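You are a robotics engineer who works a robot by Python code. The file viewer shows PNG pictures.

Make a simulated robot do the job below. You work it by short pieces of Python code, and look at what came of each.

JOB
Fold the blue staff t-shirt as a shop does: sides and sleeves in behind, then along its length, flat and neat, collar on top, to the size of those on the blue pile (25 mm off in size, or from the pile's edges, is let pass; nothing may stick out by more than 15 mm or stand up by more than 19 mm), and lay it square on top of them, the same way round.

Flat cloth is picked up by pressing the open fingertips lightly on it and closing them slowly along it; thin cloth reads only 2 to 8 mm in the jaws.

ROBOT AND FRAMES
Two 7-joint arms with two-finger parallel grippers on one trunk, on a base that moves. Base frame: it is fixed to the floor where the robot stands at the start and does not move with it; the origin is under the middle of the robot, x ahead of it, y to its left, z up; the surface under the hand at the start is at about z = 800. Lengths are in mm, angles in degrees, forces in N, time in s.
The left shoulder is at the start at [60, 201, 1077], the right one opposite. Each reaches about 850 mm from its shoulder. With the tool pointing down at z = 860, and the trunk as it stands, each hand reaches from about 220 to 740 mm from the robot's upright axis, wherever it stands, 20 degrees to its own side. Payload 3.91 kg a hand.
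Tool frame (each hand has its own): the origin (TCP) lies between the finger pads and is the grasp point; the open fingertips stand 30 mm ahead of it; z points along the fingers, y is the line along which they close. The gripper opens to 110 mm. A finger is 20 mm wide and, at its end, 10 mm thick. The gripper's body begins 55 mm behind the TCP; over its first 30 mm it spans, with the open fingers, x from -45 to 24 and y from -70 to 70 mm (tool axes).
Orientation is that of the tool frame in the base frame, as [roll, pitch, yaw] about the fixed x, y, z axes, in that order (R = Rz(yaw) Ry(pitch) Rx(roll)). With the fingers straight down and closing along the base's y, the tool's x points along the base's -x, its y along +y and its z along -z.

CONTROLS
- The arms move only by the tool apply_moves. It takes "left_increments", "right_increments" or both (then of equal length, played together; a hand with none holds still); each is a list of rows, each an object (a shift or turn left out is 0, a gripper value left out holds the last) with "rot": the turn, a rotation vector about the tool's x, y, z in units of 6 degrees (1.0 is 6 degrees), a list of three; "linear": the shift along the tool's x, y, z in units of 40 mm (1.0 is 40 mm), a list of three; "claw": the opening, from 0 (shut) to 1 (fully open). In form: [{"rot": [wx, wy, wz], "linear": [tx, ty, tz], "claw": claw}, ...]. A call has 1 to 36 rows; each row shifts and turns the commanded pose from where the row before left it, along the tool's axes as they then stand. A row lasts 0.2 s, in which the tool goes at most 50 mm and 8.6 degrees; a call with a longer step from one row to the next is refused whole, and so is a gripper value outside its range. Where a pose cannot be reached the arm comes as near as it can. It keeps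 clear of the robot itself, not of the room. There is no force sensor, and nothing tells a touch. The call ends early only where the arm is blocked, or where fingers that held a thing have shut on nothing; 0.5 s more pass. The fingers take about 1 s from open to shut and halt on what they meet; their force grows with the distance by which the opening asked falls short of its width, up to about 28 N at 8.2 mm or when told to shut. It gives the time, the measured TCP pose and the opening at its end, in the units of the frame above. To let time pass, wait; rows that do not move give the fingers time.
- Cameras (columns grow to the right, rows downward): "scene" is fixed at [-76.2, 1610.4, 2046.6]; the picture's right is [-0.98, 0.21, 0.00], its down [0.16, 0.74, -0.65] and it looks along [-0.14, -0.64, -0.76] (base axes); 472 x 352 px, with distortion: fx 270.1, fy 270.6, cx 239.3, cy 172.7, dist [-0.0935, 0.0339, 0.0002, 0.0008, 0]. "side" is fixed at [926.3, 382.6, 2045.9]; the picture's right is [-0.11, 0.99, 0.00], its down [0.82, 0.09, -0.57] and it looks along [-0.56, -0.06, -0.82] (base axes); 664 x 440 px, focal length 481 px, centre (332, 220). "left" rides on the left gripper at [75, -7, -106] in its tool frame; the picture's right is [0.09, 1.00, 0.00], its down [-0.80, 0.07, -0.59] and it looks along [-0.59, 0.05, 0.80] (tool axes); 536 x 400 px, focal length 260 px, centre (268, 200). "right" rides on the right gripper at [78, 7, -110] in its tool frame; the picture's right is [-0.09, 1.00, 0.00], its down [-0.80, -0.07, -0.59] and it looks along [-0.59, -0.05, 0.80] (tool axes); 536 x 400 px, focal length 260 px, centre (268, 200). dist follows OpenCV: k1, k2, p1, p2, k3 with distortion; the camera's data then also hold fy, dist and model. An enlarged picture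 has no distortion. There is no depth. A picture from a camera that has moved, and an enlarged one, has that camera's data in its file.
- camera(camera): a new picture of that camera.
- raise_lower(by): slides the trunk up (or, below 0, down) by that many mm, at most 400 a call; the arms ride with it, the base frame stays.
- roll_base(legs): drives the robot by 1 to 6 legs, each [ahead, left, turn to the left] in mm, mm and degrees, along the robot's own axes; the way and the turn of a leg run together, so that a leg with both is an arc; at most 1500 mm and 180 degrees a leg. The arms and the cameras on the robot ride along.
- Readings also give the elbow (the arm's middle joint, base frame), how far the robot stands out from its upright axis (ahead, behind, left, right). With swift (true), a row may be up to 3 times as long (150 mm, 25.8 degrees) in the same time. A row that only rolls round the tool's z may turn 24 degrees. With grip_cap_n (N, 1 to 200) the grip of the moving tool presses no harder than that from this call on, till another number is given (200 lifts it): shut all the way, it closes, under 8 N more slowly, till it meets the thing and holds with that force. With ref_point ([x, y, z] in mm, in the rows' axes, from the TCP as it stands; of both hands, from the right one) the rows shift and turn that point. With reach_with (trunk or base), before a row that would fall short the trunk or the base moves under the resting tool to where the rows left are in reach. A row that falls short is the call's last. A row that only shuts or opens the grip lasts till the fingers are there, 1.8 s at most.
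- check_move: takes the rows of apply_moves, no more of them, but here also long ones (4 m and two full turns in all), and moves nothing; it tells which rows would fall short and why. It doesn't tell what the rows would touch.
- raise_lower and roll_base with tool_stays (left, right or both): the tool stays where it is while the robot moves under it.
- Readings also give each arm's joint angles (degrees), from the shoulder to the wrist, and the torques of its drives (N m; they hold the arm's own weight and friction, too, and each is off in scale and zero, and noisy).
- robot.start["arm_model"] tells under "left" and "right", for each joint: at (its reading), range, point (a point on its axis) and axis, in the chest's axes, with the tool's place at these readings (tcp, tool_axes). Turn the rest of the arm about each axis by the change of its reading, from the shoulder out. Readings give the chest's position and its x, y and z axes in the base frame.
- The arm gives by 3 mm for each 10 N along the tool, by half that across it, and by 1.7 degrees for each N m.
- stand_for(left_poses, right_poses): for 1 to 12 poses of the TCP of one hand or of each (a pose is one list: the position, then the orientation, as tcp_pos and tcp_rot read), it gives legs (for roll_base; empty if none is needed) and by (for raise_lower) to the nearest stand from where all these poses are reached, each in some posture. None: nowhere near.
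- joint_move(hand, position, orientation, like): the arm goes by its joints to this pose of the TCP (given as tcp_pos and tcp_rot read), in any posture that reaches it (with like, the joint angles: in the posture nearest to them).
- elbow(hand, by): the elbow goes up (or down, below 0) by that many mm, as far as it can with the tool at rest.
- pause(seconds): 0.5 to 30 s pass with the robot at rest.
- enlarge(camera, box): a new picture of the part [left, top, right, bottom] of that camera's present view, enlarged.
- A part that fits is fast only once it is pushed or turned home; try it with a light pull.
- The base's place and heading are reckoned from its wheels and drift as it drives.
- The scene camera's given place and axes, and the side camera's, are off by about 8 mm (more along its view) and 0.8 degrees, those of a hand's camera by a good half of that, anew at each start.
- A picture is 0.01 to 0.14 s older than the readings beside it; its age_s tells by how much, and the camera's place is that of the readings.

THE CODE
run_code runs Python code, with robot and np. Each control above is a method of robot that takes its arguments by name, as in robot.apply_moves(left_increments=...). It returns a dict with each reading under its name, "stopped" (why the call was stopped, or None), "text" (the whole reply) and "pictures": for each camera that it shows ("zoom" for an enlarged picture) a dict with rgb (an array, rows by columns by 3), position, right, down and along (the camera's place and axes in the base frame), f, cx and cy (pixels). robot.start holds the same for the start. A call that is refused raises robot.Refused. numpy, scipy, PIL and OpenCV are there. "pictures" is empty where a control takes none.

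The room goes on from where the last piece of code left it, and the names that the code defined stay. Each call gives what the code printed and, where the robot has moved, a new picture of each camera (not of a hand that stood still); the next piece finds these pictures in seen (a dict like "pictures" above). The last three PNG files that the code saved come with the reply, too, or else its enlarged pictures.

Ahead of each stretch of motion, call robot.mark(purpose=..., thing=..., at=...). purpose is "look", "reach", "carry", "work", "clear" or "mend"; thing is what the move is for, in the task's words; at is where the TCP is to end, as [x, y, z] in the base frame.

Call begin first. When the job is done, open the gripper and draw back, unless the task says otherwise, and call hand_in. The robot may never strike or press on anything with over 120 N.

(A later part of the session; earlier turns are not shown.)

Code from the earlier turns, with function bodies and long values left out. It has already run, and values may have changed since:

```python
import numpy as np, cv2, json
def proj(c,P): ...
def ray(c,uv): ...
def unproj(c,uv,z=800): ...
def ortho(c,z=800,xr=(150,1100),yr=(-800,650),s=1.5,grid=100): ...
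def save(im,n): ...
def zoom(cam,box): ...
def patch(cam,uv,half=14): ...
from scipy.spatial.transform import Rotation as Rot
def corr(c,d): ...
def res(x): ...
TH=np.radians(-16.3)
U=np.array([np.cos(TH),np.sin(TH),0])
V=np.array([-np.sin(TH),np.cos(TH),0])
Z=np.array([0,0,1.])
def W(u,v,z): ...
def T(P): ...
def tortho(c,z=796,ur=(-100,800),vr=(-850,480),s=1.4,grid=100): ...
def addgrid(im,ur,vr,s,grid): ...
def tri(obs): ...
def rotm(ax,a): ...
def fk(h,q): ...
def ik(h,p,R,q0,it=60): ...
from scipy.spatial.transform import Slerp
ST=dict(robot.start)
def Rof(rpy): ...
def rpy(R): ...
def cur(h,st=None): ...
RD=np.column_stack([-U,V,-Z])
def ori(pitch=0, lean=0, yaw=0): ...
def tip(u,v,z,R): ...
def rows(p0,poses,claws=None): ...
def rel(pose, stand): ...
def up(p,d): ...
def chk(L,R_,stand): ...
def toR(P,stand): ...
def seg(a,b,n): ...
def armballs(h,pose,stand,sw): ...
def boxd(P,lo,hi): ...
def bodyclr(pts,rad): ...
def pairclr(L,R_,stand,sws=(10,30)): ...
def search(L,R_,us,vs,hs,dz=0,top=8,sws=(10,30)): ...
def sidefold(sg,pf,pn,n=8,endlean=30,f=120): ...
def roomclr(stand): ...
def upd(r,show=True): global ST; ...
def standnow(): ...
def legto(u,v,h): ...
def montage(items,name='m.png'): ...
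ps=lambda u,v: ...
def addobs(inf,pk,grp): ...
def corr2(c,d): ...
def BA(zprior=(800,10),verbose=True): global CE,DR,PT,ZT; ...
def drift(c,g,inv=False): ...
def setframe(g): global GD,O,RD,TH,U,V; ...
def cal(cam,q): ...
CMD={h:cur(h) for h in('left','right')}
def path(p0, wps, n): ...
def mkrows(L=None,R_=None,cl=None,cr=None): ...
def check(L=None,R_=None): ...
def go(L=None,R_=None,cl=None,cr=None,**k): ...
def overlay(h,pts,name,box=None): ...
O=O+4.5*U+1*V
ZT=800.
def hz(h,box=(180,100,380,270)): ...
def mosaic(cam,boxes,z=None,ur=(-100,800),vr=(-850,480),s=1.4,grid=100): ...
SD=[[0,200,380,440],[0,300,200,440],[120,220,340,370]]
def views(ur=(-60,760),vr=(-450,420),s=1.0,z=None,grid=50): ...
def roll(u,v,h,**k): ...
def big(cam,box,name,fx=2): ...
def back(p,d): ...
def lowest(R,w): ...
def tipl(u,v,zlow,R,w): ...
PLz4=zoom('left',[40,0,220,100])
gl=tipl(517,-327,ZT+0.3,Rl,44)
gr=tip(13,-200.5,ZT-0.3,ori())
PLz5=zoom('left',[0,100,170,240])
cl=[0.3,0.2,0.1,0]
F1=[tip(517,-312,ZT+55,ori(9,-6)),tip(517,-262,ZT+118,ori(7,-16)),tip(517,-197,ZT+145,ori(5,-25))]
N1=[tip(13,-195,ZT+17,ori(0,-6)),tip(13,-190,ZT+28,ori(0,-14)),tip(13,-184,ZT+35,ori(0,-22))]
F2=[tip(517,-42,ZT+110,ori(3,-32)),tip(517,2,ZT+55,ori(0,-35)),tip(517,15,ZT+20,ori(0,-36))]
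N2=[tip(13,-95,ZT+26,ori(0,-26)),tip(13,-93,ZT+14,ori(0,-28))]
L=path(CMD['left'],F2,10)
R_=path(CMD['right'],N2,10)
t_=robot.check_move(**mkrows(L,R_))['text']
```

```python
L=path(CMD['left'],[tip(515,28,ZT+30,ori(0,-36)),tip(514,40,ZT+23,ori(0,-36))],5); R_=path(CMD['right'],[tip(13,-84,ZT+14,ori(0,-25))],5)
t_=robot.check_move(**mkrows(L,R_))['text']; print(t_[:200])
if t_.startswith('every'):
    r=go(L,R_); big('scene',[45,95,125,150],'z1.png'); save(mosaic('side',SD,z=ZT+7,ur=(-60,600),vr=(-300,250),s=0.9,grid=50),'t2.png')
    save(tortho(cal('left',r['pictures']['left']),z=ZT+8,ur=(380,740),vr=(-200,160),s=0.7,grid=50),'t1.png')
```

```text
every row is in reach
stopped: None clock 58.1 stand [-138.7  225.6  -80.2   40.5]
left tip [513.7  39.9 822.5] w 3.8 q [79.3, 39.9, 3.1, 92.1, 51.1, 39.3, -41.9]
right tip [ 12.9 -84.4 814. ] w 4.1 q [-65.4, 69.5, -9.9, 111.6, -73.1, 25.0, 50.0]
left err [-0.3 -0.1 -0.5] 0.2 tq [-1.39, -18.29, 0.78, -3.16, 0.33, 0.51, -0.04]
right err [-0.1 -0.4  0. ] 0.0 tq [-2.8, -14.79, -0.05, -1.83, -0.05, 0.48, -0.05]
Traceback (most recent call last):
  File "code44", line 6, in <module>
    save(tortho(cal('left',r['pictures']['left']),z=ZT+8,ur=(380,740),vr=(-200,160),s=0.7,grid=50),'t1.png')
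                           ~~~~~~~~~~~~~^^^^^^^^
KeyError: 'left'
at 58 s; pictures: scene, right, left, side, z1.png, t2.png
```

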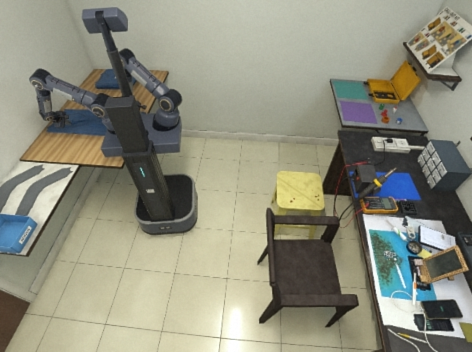

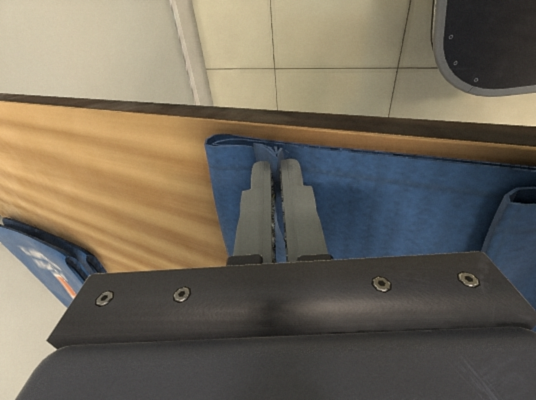

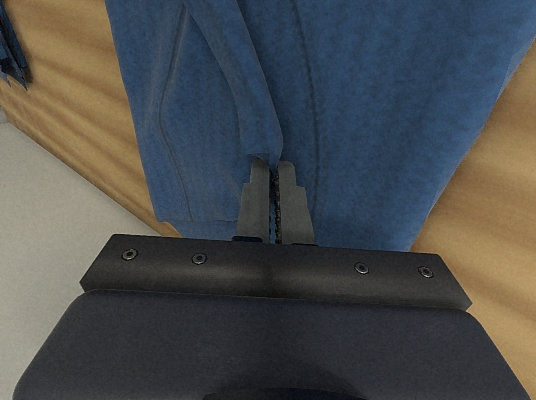

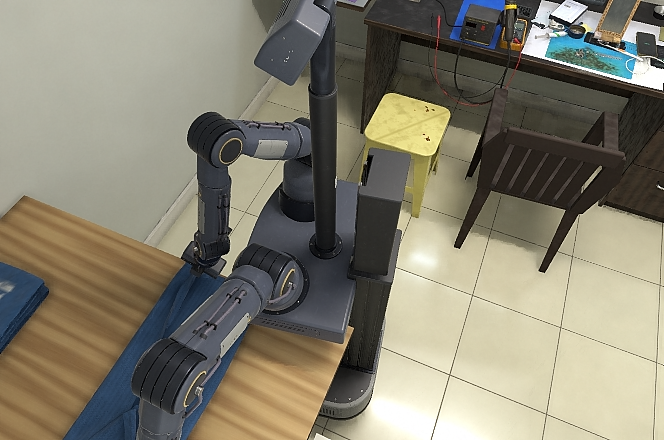

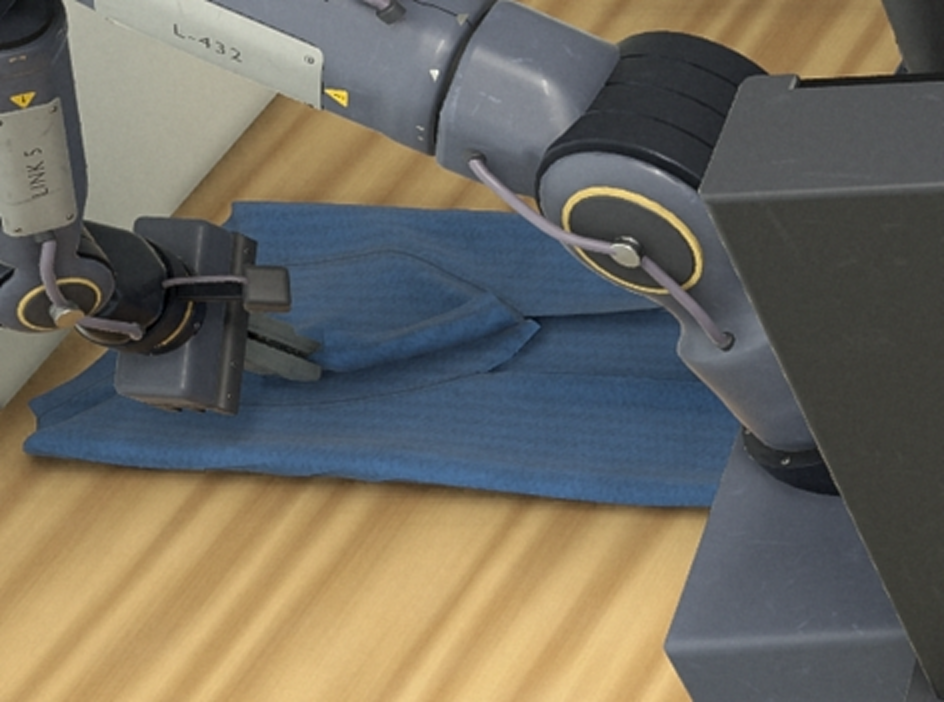

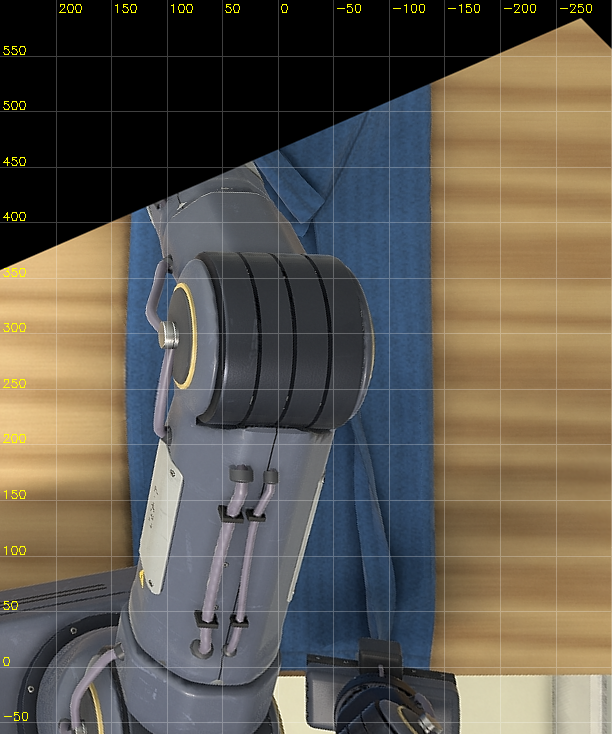

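```python
def pic(cam): return robot.camera(camera=cam)['pictures'][cam]
Rl=ori(0,0,-66); Rr=ori(0,-15)
hl=tip(508,-28,ZT+62,Rl); hr=tipl(22,-128,ZT+48,Rr,44)
robot.mark(purpose='clear',thing='right flap of the blue staff t-shirt',at=[float(x) for x in hl[0]])
pl,pr=CMD['left'],CMD['right']
L=[up(pl,1),up(pl,3),up(pl,5)]; R_=[up(pr,1),up(pr,3),up(pr,5)]
L+=path(L[-1],[tip(514,55,ZT+62,ori(0,-28,-8)),tip(512,20,ZT+80,ori(0,-12,-38)),hl],12); R_+=path(R_[-1],[tip(13,-76,ZT+50,ori(0,-21)),hr],12)
cl=[0.22,0.22,0.22,0.25,0.3,0.35,0.4,0.5]+[0.64]*7; cr=[0.22,0.22,0.22,0.25,0.3]+[0.4]*10
check(L,R_)
if robot.check_move(**mkrows(L,R_))['text'].startswith('every'):
    r=go(L,R_,cl,cr); big('scene',[45,95,125,150],'z1.png')
    a=tortho(cal('left',pic('left')),z=ZT+16,ur=(320,680),vr=(-180,180),s=0.7,grid=50); b=tortho(cal('right',pic('right')),z=ZT+10,ur=(-60,300),vr=(-220,140),s=0.7,grid=50)
    save(np.hstack([a,b]),'z2.png')
```

```text
left_increments max step 18.0 7.7
right_increments max step 10.3 1.0
every row is in reach
stopped: None clock 61.9 stand [-138.7  225.6  -80.2   40.5]
left tip [508.  -27.9 861.5] w 70.8 q [41.9, 38.0, -14.1, 82.0, -5.2, 44.9, -34.8]
right tip [  21.7 -128.1  854.3] w 44.4 q [-44.6, 60.9, 3.0, 104.4, -57.5, 35.0, 17.1]
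left err [ 0.   0.1 -0.5] 0.2 tq [-4.13, -17.79, -0.2, -4.29, 0.05, -0.06, 0.02]
right err [-0.3 -0.1 -0.5] 0.0 tq [-4.23, -15.19, 1.32, -2.99, -0.26, 0.02, 0.02]
at 62 s; pictures: scene, right, left, side, z1.png, z2.png
```

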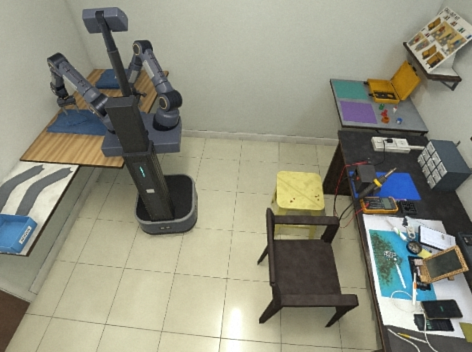

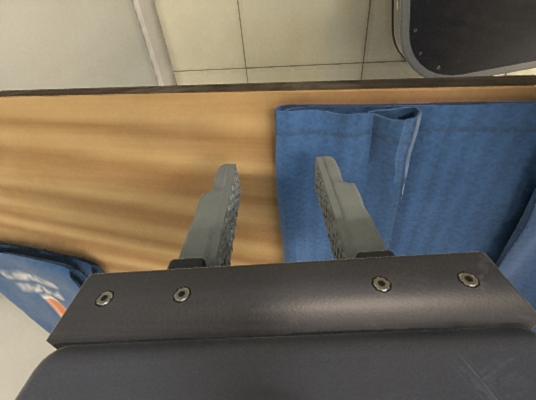

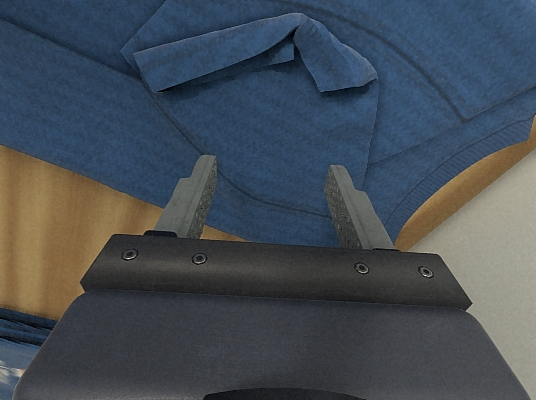

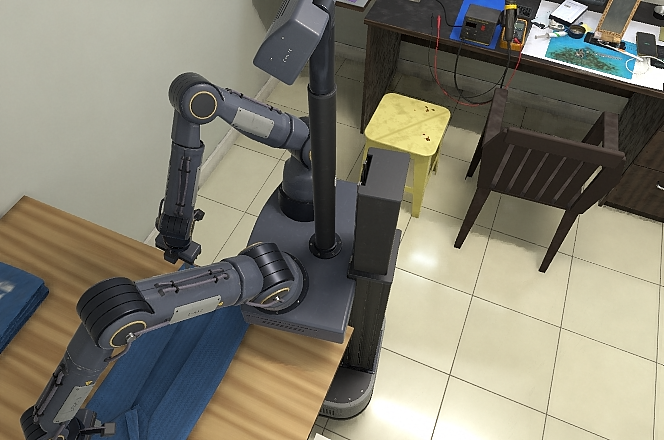

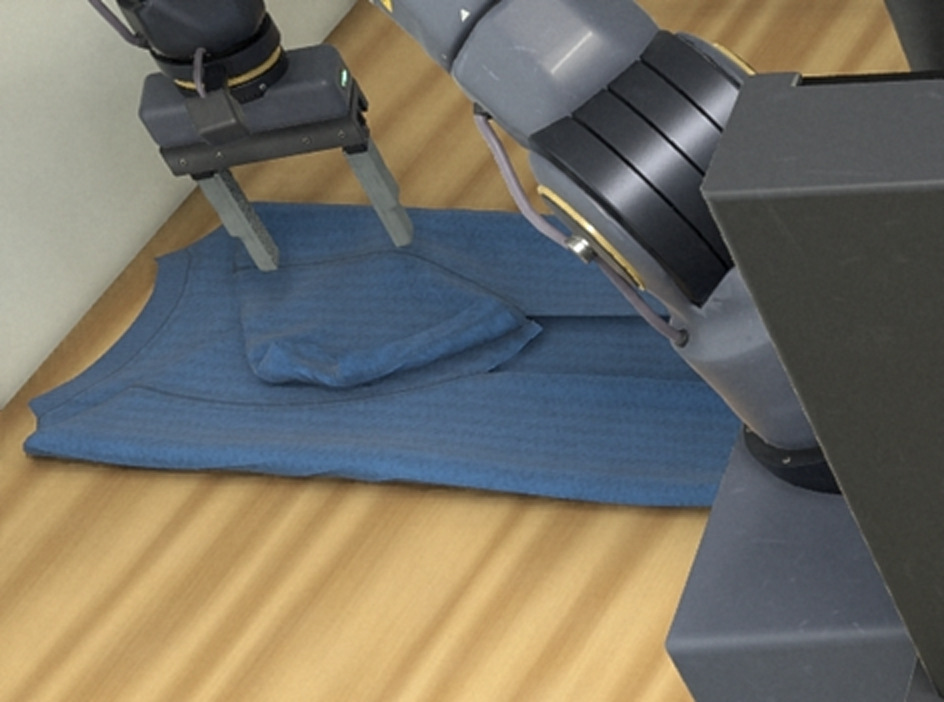

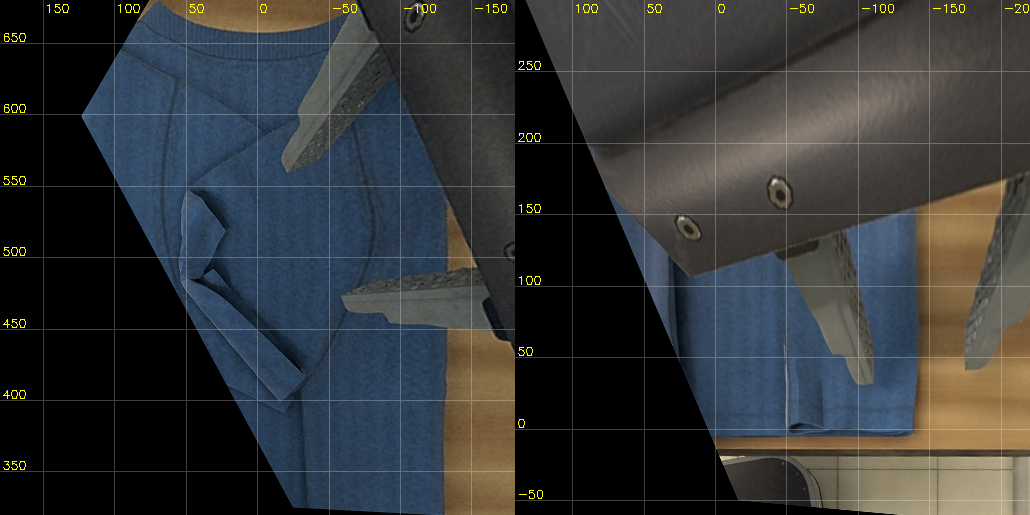

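```python
Rl=ori(0,0,-69)
a1=tip(498,-25,ZT+15,Rl); a2=tip(454,92,ZT+14.5,Rl); a3=tip(440,105,ZT+75,ori(0,0,-60))
b1=tipl(20,-119,ZT+10,Rr,44); b2=tipl(20,-38,ZT+9.5,ori(0,-13),44); b3=tipl(20,-30,ZT+55,ori(0,-5),44)
L=path(CMD['left'],[a1],4)+path(a1,[a2],10)+path(a2,[a3],4)
R_=path(CMD['right'],[b1],4)+path(b1,[b2],10)+path(b2,[b3],4)
check(L,R_)
robot.mark(purpose='work',thing='stroke the right cuff and hem corner of the blue staff t-shirt flat',at=[float(x) for x in a2[0]])
if robot.check_move(**mkrows(L,R_))['text'].startswith('every'):
    r=go(L,R_); big('scene',[45,95,125,150],'z1.png'); views(z=ZT+7,vr=(-300,250),s=0.9)
```

```text
left_increments max step 18.5 2.6
right_increments max step 12.4 2.3
every row is in reach
stopped: None clock 65.9 stand [-138.7  225.6  -80.2   40.4]
left tip [439.3 104.9 874.2] w 70.8 q [51.4, 22.1, -15.4, 109.0, -5.2, 31.5, -40.5]
right tip [ 19.7 -29.5 857.9] w 44.4 q [-45.4, 59.4, 11.7, 110.4, -49.5, 36.0, 18.6]
left err [-0.7 -0.1 -0.8] 0.2 tq [-2.25, -13.57, -0.2, -3.63, -0.01, 0.11, -0.05]
right err [-0.2  0.4  0.6] 0.1 tq [-3.42, -13.23, 2.4, -3.12, -0.01, 0.16, -0.08]
at 66 s; pictures: scene, right, left, side, z1.png, t1.png, t2.png
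```

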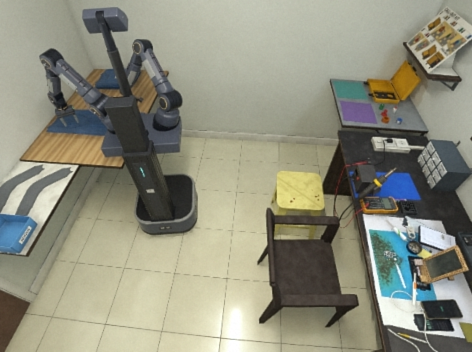

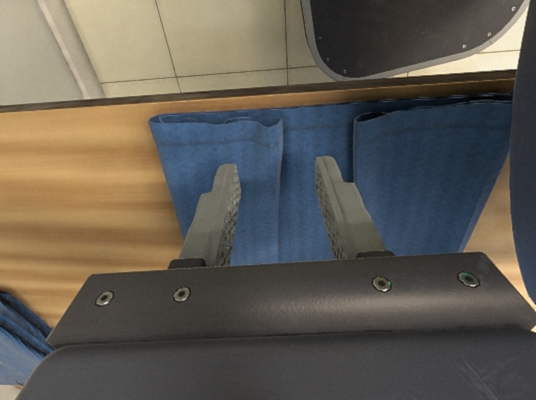

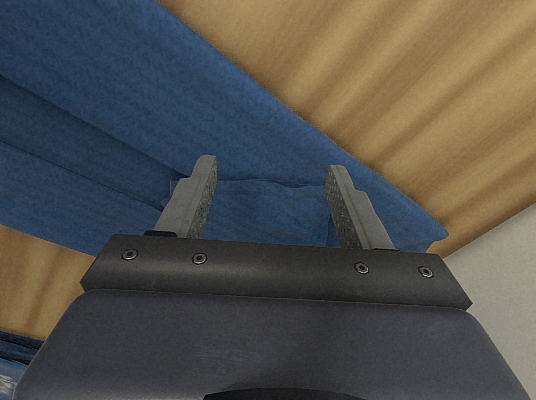

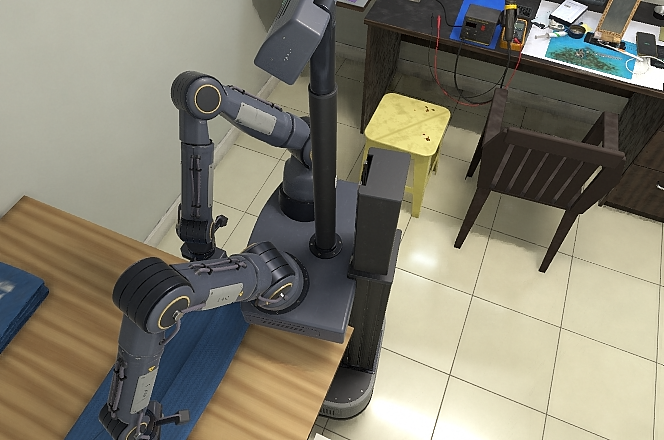

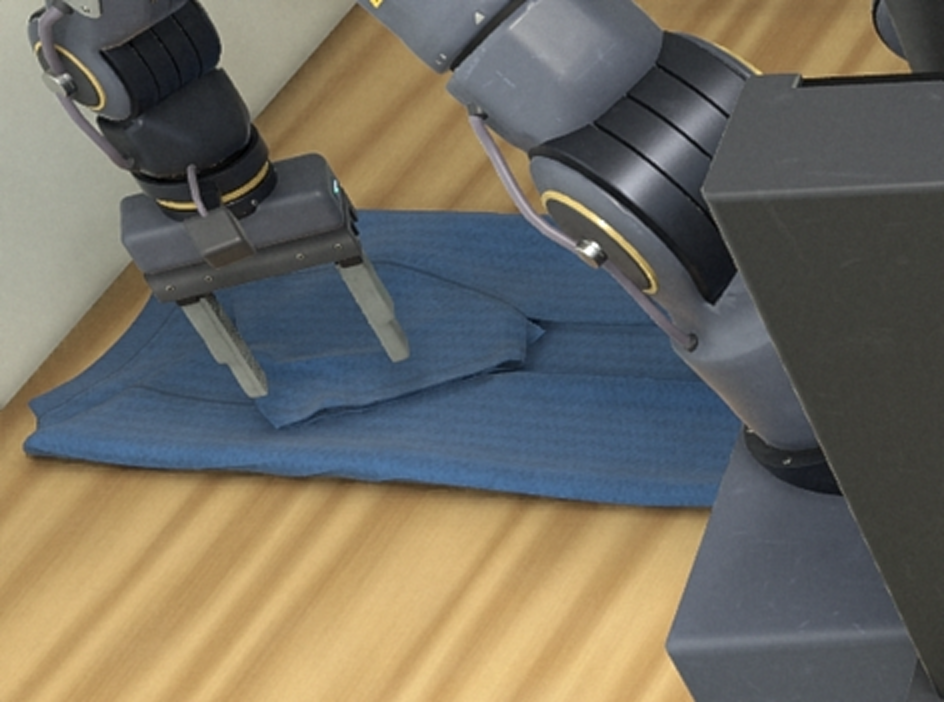

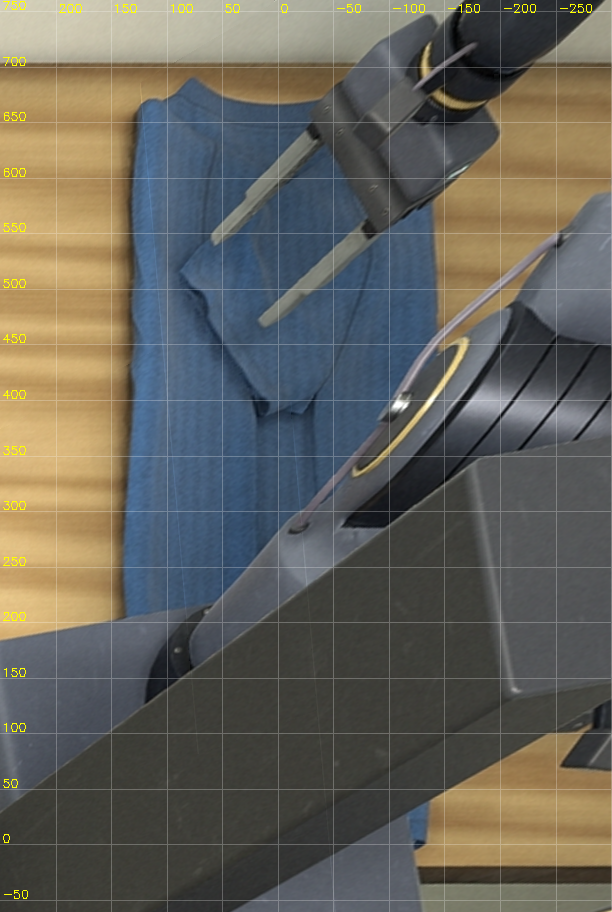

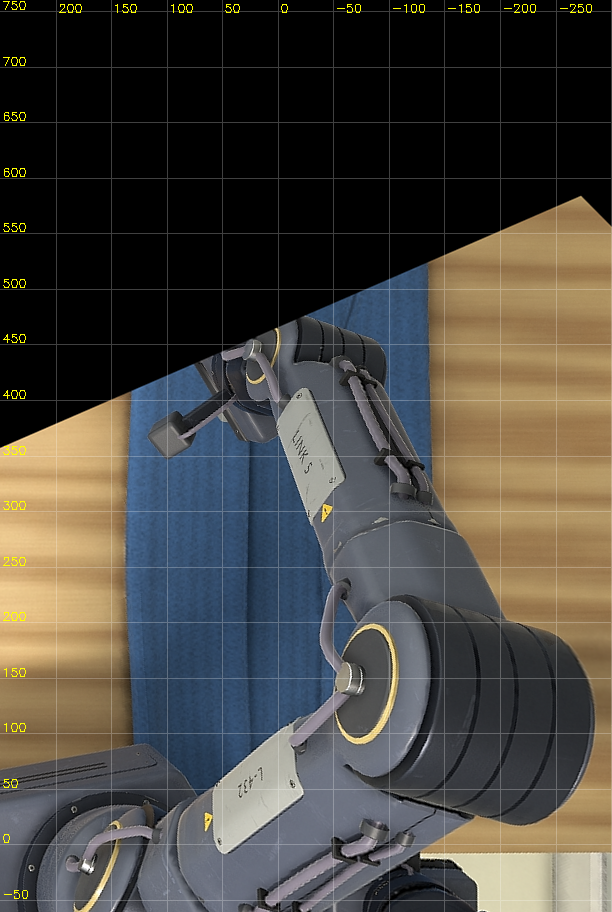

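```python
cs=cal('side',seen['side']); print('stool',[T(unproj(cs,p,0)).round() for p in((359,198),(416,217))],'chair',[T(unproj(cs,p,0)).round() for p in((457,248),(541,272))])
def eo(h,pitch,yaw=0):
    # closing axis in the u-z plane, camera on the outer side
    return rotm(Z,np.radians(yaw))@rotm(V,np.radians(-pitch))@ori(0,0,-90 if h=='left' else 90)
print(eo('left',50)[:,0]@V,eo('right',50)[:,0]@V,eo('left',50)[:,2]@U)
for u0,pt in((-470,50),(-430,50),(-500,55)):
    st=np.array([u0,0,0,40.]); st2=np.array([-50,0,0,40.]); PP={}
    for h,s_ in(('left',1),('right',-1)):
        PP[h]=[rel(p,st) for p in[tip(0,95*s_,ZT+120,eo(h,pt-10)),tip(10,95*s_,ZT-15,eo(h,pt)),tip(-35,95*s_,ZT-15,eo(h,pt)),tip(-19,95*s_,ZT+200,eo(h,25))]]+[rel(p,st2) for p in[tip(500,95*s_,ZT+100,eo(h,-15)),tip(520,95*s_,ZT+22,eo(h,-28))]]
    L=path(CMD['left'],PP['left'][:1],8)+PP['left'][1:]; R_=path(CMD['right'],PP['right'][:1],8)+PP['right'][1:]
    print(u0,pt,robot.check_move(**mkrows(L,R_))['text'].split('\nat ')[0])
cr_=cal('right',seen['right']); save(tortho(cr_,z=ZT+5,ur=(-60,160),vr=(-200,200),s=0.45,grid=50),'t1.png')
print('table edge',[T(unproj(cr_,p,ZT)).round(1) for p in((0,112),(300,90),(500,79))])
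```

```text
stool [array([-1012.,    55.,    -0.]), array([-1016.,   372.,     0.])] chair [array([-917.,  617.,    0.]), array([-947., 1023.,    0.])]
1.0 -1.0 0.766044443118978
-470 50 every row is in reach
-430 50 left hand would fall short: row 10, 12, 13 (row 10: the arm would meet the robot's body; short by 7.0 mm and 0.0 degrees; the last pose is in reach with the trunk moved by -50.0 mm; with reach_with the robot looks for a place from which the rows are in reach)
right hand would fall short: row 10 (row 10: the arm would meet the robot's body; short by 7.0 mm and 0.0 degrees; another posture of the arm reaches the last pose; with reach_with the robot looks for a place from which the rows are in reach)
-500 55 every row is in reach
table edge [array([ -11.9, -252.9,  800. ]), array([-12.6, -15.2, 800. ]), array([-10.7, 110. , 800. ])]
at 66 s; pictures: scene, side, t1.png
```

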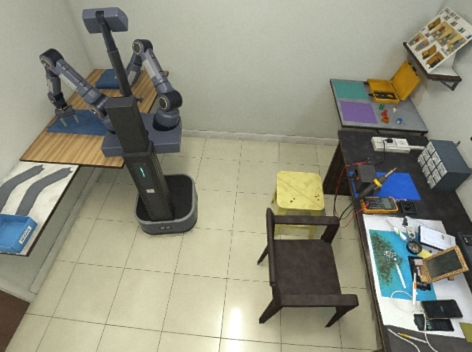

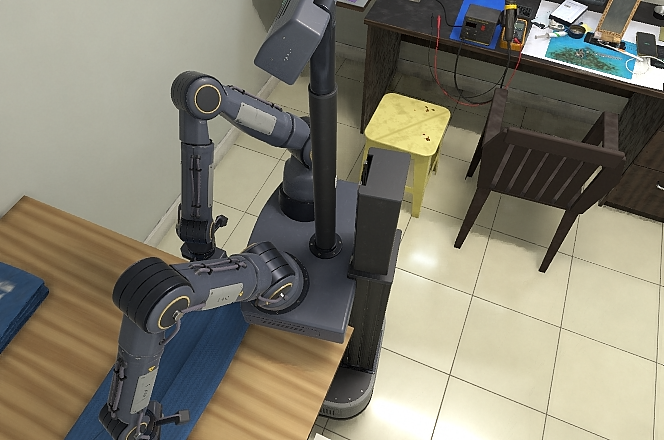

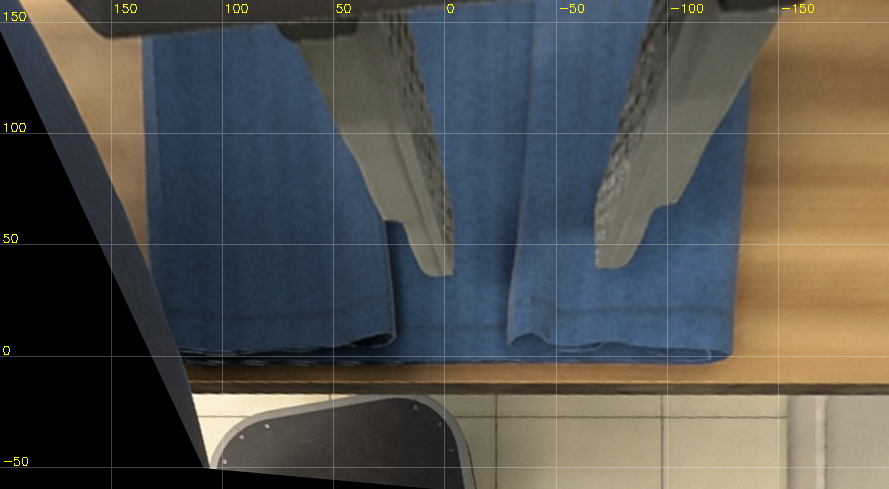

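```python
st=np.array([-480,1,0,standnow()[3]-0]); 
def rel2(pose,stand):
    s0=standnow(); Rr=rotm(Z,np.radians(s0[2]-stand[2])); return W(s0[0],s0[1],0)+Rr@(pose[0]-W(stand[0],stand[1],0)),Rr@pose[1]
hl=rel2(tip(-5,89,ZT+85,eo('left',45)),st); hr=rel2(tip(-5,-87,ZT+85,eo('right',45)),st)
print(T(hl[0]),T(hr[0]))
sl=Slerp([0,1],Rot.from_matrix([CMD['left'][1],hl[1]])); sr=Slerp([0,1],Rot.from_matrix([CMD['right'][1],hr[1]]))
ml=(W(270,-120,ZT+165),sl(0.55).as_matrix()); mr=(W(-90,-170,ZT+140),sr(0.55).as_matrix())
L=path(CMD['left'],[ml,hl],20); R_=path(CMD['right'],[mr,hr],16); R_+=[R_[-1]]*4
check(L,R_)
robot.mark(purpose='reach',thing='hem of the blue staff t-shirt',at=[float(x) for x in tip(10,89,ZT-15,eo('left',50))[0]])
if robot.check_move(**mkrows(L,R_))['text'].startswith('every'):
    r=go(L,R_,0.64,0.64)
    if not r['stopped']: r=roll(-480,1,0)
```

```text
[  25.08897328 -206.64200789  906.21320344] [-148.35606843 -236.52205986  906.21320344]
left_increments max step 31.9 7.2
right_increments max step 20.8 3.7
every row is in reach
stopped: None clock 71.7 stand [-138.7  225.6  -80.2   40.1]
left tip [  28.7 -229.   884. ] w 70.8 q [-67.9, 75.5, -54.4, 128.5, -10.3, -31.7, -32.3]
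right tip [-144.9 -257.3  884.7] w 70.5 q [-25.6, 51.3, -8.2, 129.5, -145.9, 45.0, 70.4]
left err [-0.1 -1.4 -1. ] 0.2 tq [-4.05, -12.4, -3.98, -0.98, 0.39, -0.44, -0.02]
right err [-0.3  0.2 -0.3] 0.2 tq [-4.87, -12.01, 1.16, -1.73, -0.12, 0.78, -0.08]
stopped: None clock 75.3 stand [-4.883e+02 -6.000e-01  2.000e-01  4.020e+01]
left tip [-13.2  86.  884.5] w 70.8 q [-67.9, 75.5, -54.4, 128.6, -10.3, -31.8, -32.3]
right tip [-14.  -89.6 884.9] w 70.5 q [-25.7, 51.3, -8.2, 129.4, -145.7, 45.0, 70.3]
at 75 s; pictures: scene, right, left, side
```

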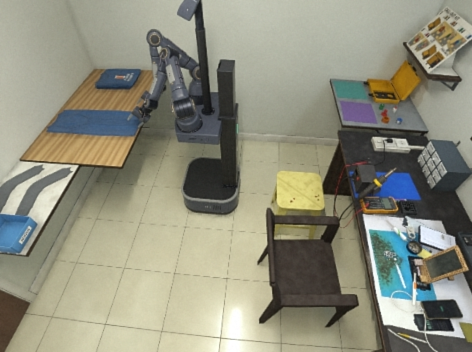

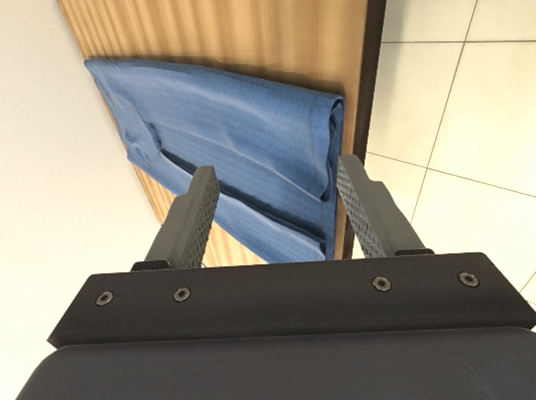

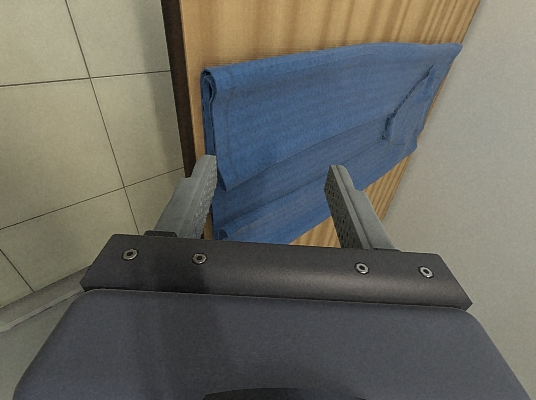

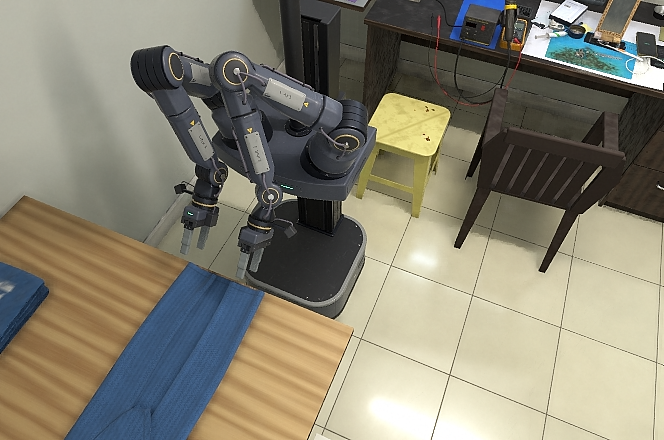

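```python
cl_=cal('left',seen['left']); cr_=cal('right',seen['right'])
a=tortho(cl_,z=ZT,ur=(-60,200),vr=(-200,300),s=0.55,grid=50); b=tortho(cr_,z=ZT,ur=(-60,200),vr=(-300,200),s=0.55,grid=50)
save(np.vstack([a,b]),'z2.png')
SB=[[0,40,180,180],[15,115,95,175],[75,105,155,165],[40,90,120,150],[85,55,160,105]]
save(mosaic('scene',SB,z=ZT+6,ur=(-60,760),vr=(-780,300),s=1.1,grid=50),'t1.png')
pz4=zoom('scene',[85,55,160,105]); save(tortho(cal('scene',pz4),z=828,ur=(150,650),vr=(-780,-380),s=0.6,grid=50),'t2.png')
print(ST['left_elbow'],ST['right_elbow'],T(ST['left_elbow']),T(ST['right_elbow']))
```

```text
[10.0, 45.0, 1300.0] [89.0, -95.0, 1354.0] [-306.57379737  -53.2266185  1300.        ] [-191.30980767 -165.27666392 1354.        ]
at 75 s; pictures: z2.png, t1.png, t2.png
```

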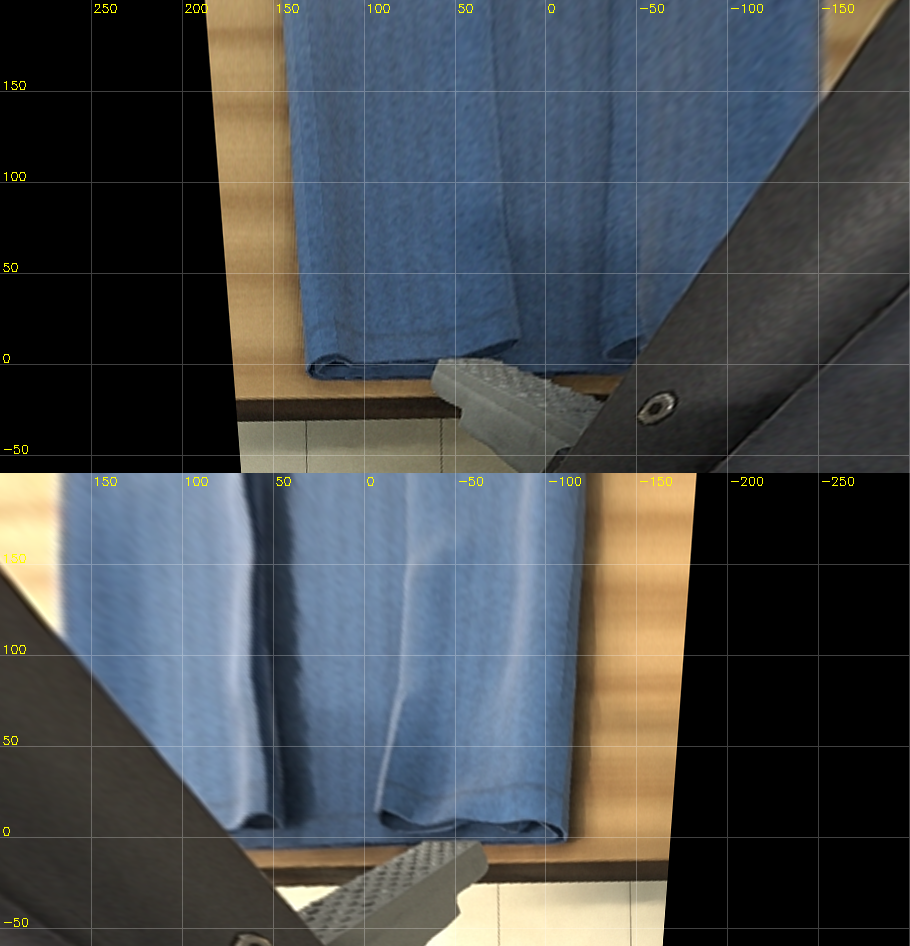

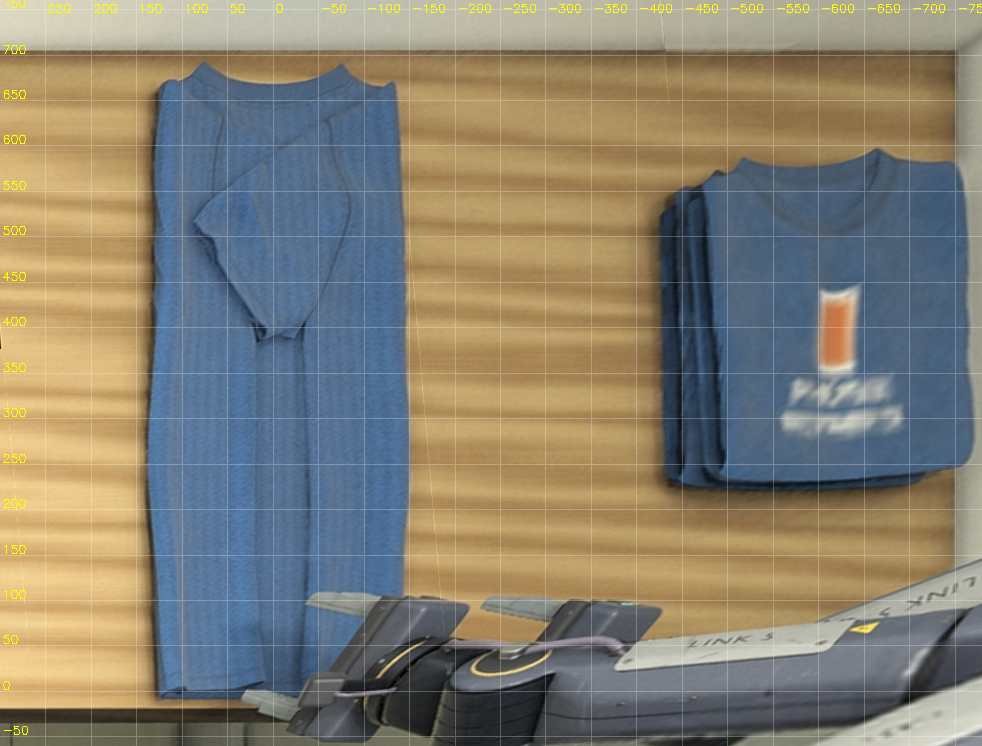

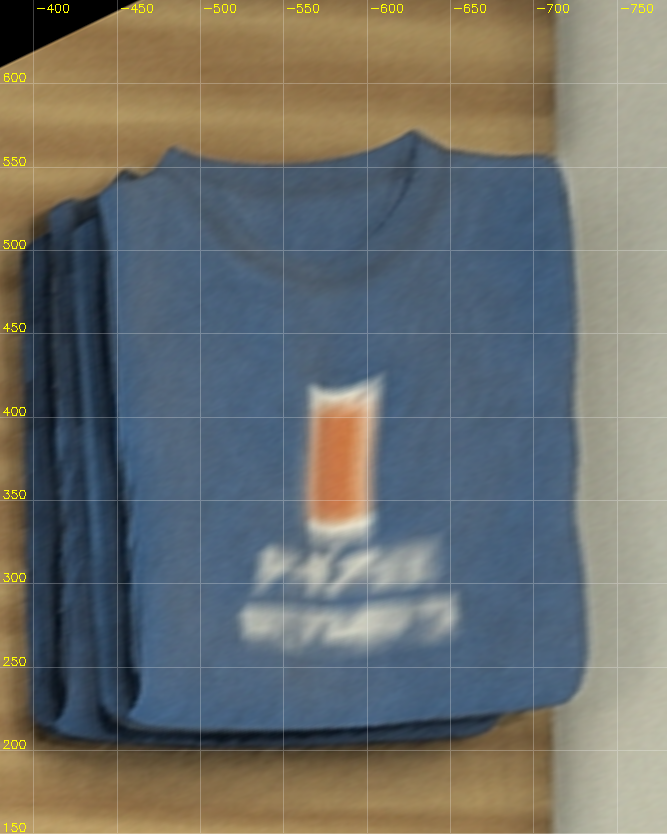

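```python
save(mosaic('side',[[0,200,380,440],[160,240,300,333],[100,290,260,396],[50,350,220,440]],z=ZT+6,ur=(-40,540),vr=(-200,200),s=0.65,grid=50),'t2.png')
qa=zoom('left',[170,50,290,140]); qb=zoom('right',[280,70,400,160]); save(np.hstack([qa['rgb'],qb['rgb']]),'m.png')
for h,q in(('left',qa),('right',qb)): print(h,T(cal(h,q)['position']).round(1))
```

```text
left [-122.1  170.2  980.9]
right [-106.9 -169.9  976.6]
at 75 s; pictures: t2.png, m.png
```

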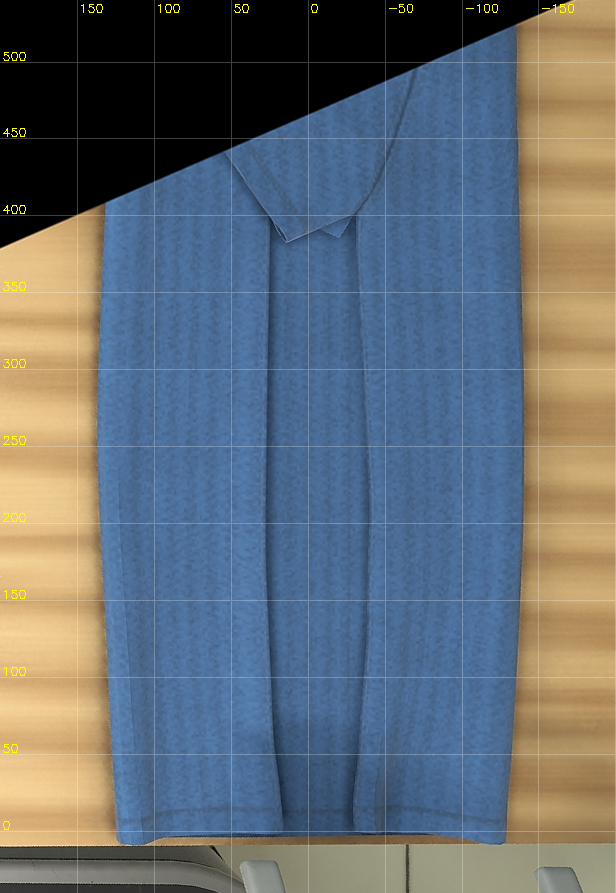

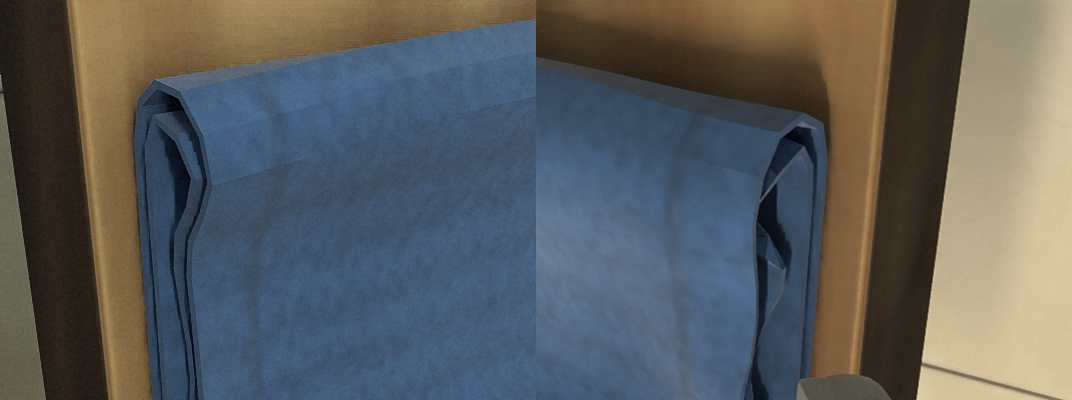

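```python
sa=zoom('side',[0,255,100,355]); sb=zoom('scene',[85,60,150,95])
save(np.hstack([sa['rgb'],PLz5['rgb'][:440] if PLz5['rgb'].shape[0]>=440 else cv2.copyMakeBorder(PLz5['rgb'],0,40,0,0,0)]),'m.png')
save(cv2.resize(sb['rgb'],None,fx=2.5,fy=2.5,interpolation=cv2.INTER_CUBIC),'z1.png')
```

```text
at 75 s; pictures: m.png, z1.png
```

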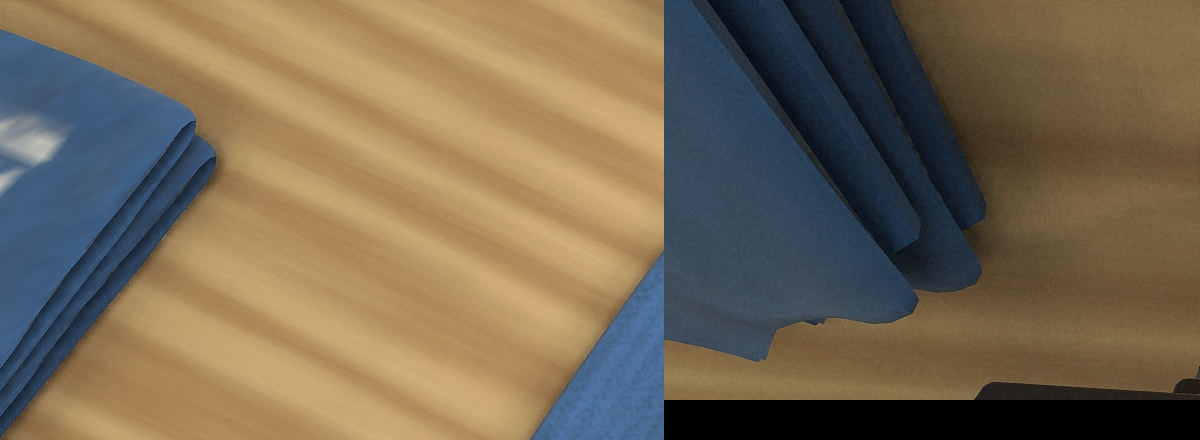

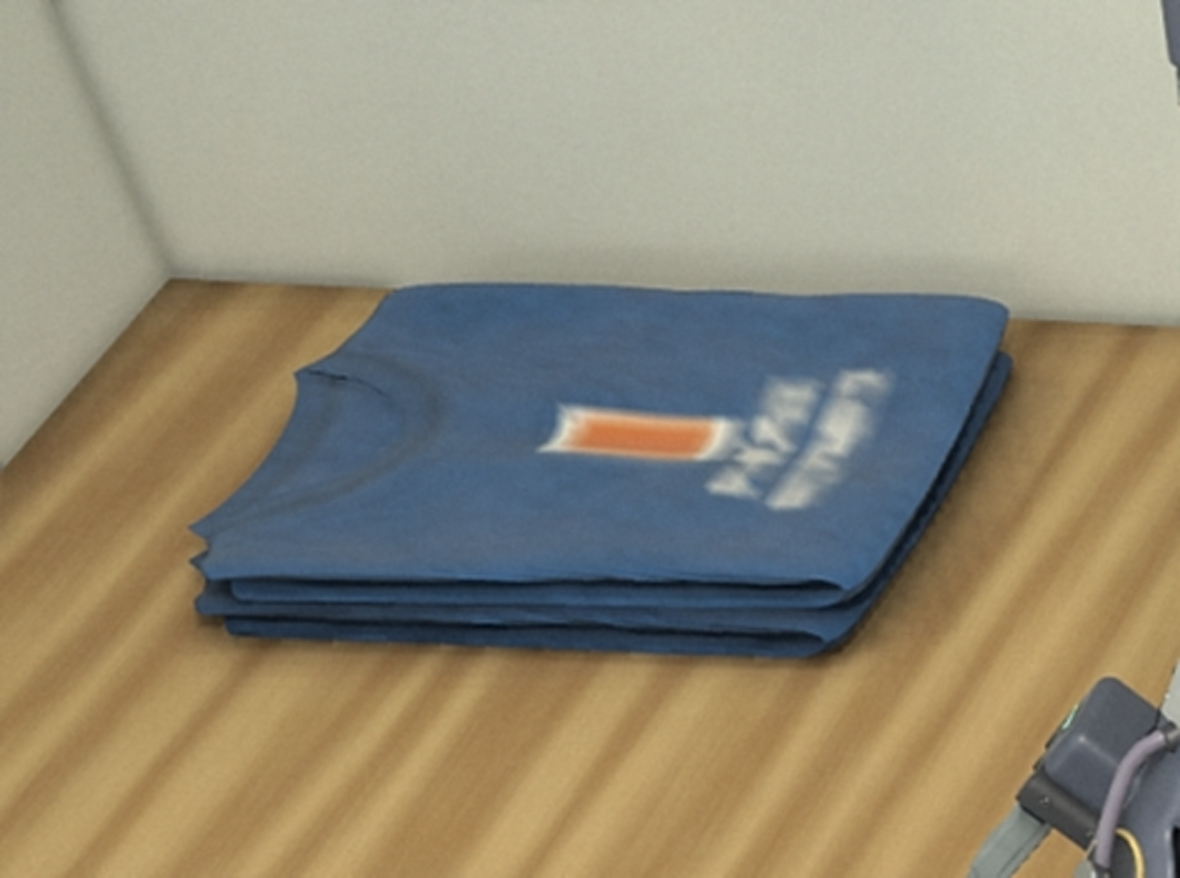

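```python
csb=cal('scene',sb); csa=cal('side',sa); c5=cal('left',PLz5); c4=cal('left',PLz4)
S_=lambda x,y:(csb,(x/2.5,y/2.5))
for n,o in (('collarL',[S_(189,528),(c5,(97,361))]),('shoulder',[S_(207,574),(c5,(250,312)),(c4,(228,126))]),('hem top',[S_(232,594),(c5,(252,240))]),('hem bot',[S_(227,630),(c5,(319,221))]),
  ('near top',[S_(838,584),(csa,(193,121))]),('near bot',[S_(822,638),(csa,(215,156))])):
    P,e=tri(o); print(n,T(P).round(1),e)
for zz in(825,835,845):
    print(zz,[T(unproj(*S_(*p),zz))[:2].round() for p in((295,372),(400,288),(700,291),(1000,302),(1005,330),(868,590),(500,580))],[T(unproj(csa,p,zz))[:2].round() for p in((0,29),(170,98),(0,360),(100,225))])
```

```text
collarL [ 571.6 -496.4  819.5] [array([0.2, 0.1]), array([-0.2,  0.3])]
shoulder [ 526.7 -432.1  836.1] [array([-0.4,  0. ]), array([-2.2, -1.3]), array([ 1.4, -0.5])]
hem top [ 518.8 -433.6  824.5] [array([0.5, 0.2]), array([0.3, 1.9])]
hem bot [ 529.5 -432.2  805.5] [array([ 0., -0.]), array([-0. , -0.8])]
near top [ 221.8 -451.5  834.1] [array([-0.2,  0.7]), array([-0.6, -1.2])]
near bot [ 231.5 -437.7  813.2] [array([-0.2,  0.6]), array([-0.5, -1. ])]
825 [array([ 576., -634.]), array([ 557., -720.]), array([ 399., -731.]), array([ 238., -734.]), array([ 227., -706.]), array([ 214., -463.]), array([ 395., -456.])] [array([ 218., -622.]), array([ 213., -483.]), array([ 391., -451.]), array([ 300., -460.])]
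835 [array([ 564., -617.]), array([ 545., -703.]), array([ 389., -713.]), array([ 230., -716.]), array([ 218., -689.]), array([ 205., -448.]), array([ 384., -441.])] [array([ 220., -613.]), array([ 216., -475.]), array([ 392., -443.]), array([ 301., -452.])]
845 [array([ 553., -600.]), array([ 534., -685.]), array([ 378., -696.]), array([ 221., -698.]), array([ 209., -671.]), array([ 196., -432.]), array([ 374., -426.])] [array([ 222., -603.]), array([ 218., -467.]), array([ 393., -434.]), array([ 303., -443.])]
at 75 s; pictures: none, as the robot has not moved
```

```python
O_ref=O.copy(); TH_ref=TH
def cal(cam,q):
    c=corr2(q,CE[cam])
    if cam in('left','right'): return c
    c=drift(c,GD,True); R=rotm(Z,TH-TH_ref)
    c['position']=O+R@(c['position']-O_ref)
    for k in('right','down','along'): c[k]=R@c[k]
    return c
def shiftframe(du,dv,dth):
    global O,TH,U,V,RD
    O=O+du*U+dv*V; TH=TH+np.radians(dth)
    U=np.array([np.cos(TH),np.sin(TH),0]); V=np.array([-np.sin(TH),np.cos(TH),0]); RD=np.column_stack([-U,V,-Z])
def edgefit(h,q,ur=(-50,25),vr=(-300,300)):
    # table front edge: bright wood -> dark edge band, going toward -u
    c=cal(h,q); s=0.25; im=tortho(c,z=ZT,ur=ur,vr=vr,s=s,grid=0).astype(float); out=[]
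    for j in range(0,im.shape[1]-20,40):
        col=im[:,j:j+20].mean(1); red=col[:,0]; g=np.convolve(red,[1,1,1,0,-1,-1,-1],'same')/3; g[:6]=0; g[-6:]=0
        wood=(col[:,0]-col[:,2]>35)
        cand=[i for i in range(10,len(g)-16) if wood[i-8] and col[i+14].sum()>20 and col[i+14,0]<0.6*col[i-8,0] and col[i+14,0]>=col[i+14,2] and col[i+14,0]-col[i+14,2]>6]
        if cand:
            i=min(cand,key=lambda k:g[k]); out.append((vr[1]-(j+10)*s,ur[1]-i*s))
    return np.array(out)
for h in('left','right'):
    e=edgefit(h,seen[h]); print(h,e.round(1).tolist())
print('far L',[T(unproj(cl_,(463,44),zz)).round() for zz in(805,815)],'far R',[T(unproj(cr_,(84,61),zz)).round() for zz in(805,815)])
```

```text
left [[167.5, -19.8], [157.5, -19.5], [147.5, -19.2], [137.5, -19.0], [127.5, -19.0], [117.5, -18.8], [107.5, -18.8], [97.5, -18.2], [87.5, -18.2], [77.5, -18.2], [67.5, -18.2], [-32.5, -16.5]]
right [[57.5, -16.5], [47.5, -16.8], [37.5, -16.2], [27.5, -35.5], [17.5, -16.2], [7.5, -16.0], [-2.5, -15.0], [-72.5, -14.5], [-82.5, -14.0], [-92.5, -14.0], [-102.5, -13.8], [-112.5, -13.8], [-122.5, -13.5], [-132.5, -13.2], [-142.5, -13.0], [-152.5, -13.0], [-162.5, -12.8]]
far L [array([691., 145., 805.]), array([645., 146., 815.])] far R [array([ 683., -105.,  805.]), array([ 637., -108.,  815.])]
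at 75 s; pictures: none, as the robot has not moved
```

```python
shiftframe(-4,10.5,0.85); print(standnow())
def upper(h,u,v,z,pitch,w,yaw=0):
    R=eo(h,pitch,yaw); y=R[:,1]*np.sign(R[2,1]); P=W(u,v,z)-y*w/2
    return (P-30*R[:,2],R)
PT_=55; PP={}
for h,v in(('left',86),('right',-88)):
    a0=upper(h,14,v,ZT+58,PT_-2,70); a1=upper(h,33,v,ZT+20,PT_,70); a2=upper(h,35,v,ZT+4,PT_,70); a3=upper(h,-6,v,ZT+4,PT_,70)
    PP[h]=path(CMD[h],[a0,a1,a2],9)+path(a2,[a3],6)
for p in PP['left']: print((T(p[0]+30*p[1][:,2]-35*p[1][:,1]*np.sign(p[1][2,1]))-[0,0,ZT]).round(),end=' ')
print(); check(PP['left'],PP['right'])
if robot.check_move(**mkrows(PP['left'],PP['right']))['text'].startswith('every'):
    robot.mark(purpose='work',thing='slide the hem of the blue staff t-shirt over the table edge',at=[float(x) for x in PP['left'][-1][0]])
    r=go(PP['left'],PP['right'])
```

```text
[-484.38685167   -3.93203741   -0.67537763   40.2       ]
[-33.  79.  50.] [-32.  82.  38.] [-31.  84.  24.] [-29.  86.   9.] [-26.  86.  -6.] [-17.  86. -20.] [ -9.  86. -32.] [ -6.  86. -44.] [ -5.  86. -53.] [-10.  86. -53.] [-17.  86. -53.] [-26.  86. -53.] [-34.  86. -53.] [-41.  86. -53.] [-46.  86. -53.] 
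left_increments max step 16.2 2.1
right_increments max step 16.2 2.1
every row is in reach
stopped: None clock 79.3 stand [-484.3   -3.6   -0.8   40.8]
left tip [-25.3  86.5 776. ] w 71.3 q [-41.3, 88.3, -25.3, 123.1, 25.7, -66.0, -70.0]
right tip [-26.4 -87.4 775.5] w 70.8 q [-20.0, 81.7, -6.6, 122.0, -156.7, 75.4, 83.9]
left err [0.7 0.4 0.6] 0.3 tq [-4.55, -12.65, -1.32, 1.61, 0.07, -0.27, 0.01]
right err [-0.3  0.6  0.2] 0.1 tq [-4.74, -13.09, 1.26, 1.76, 0.08, 0.37, -0.07]
at 79 s; pictures: scene, right, left, side
```

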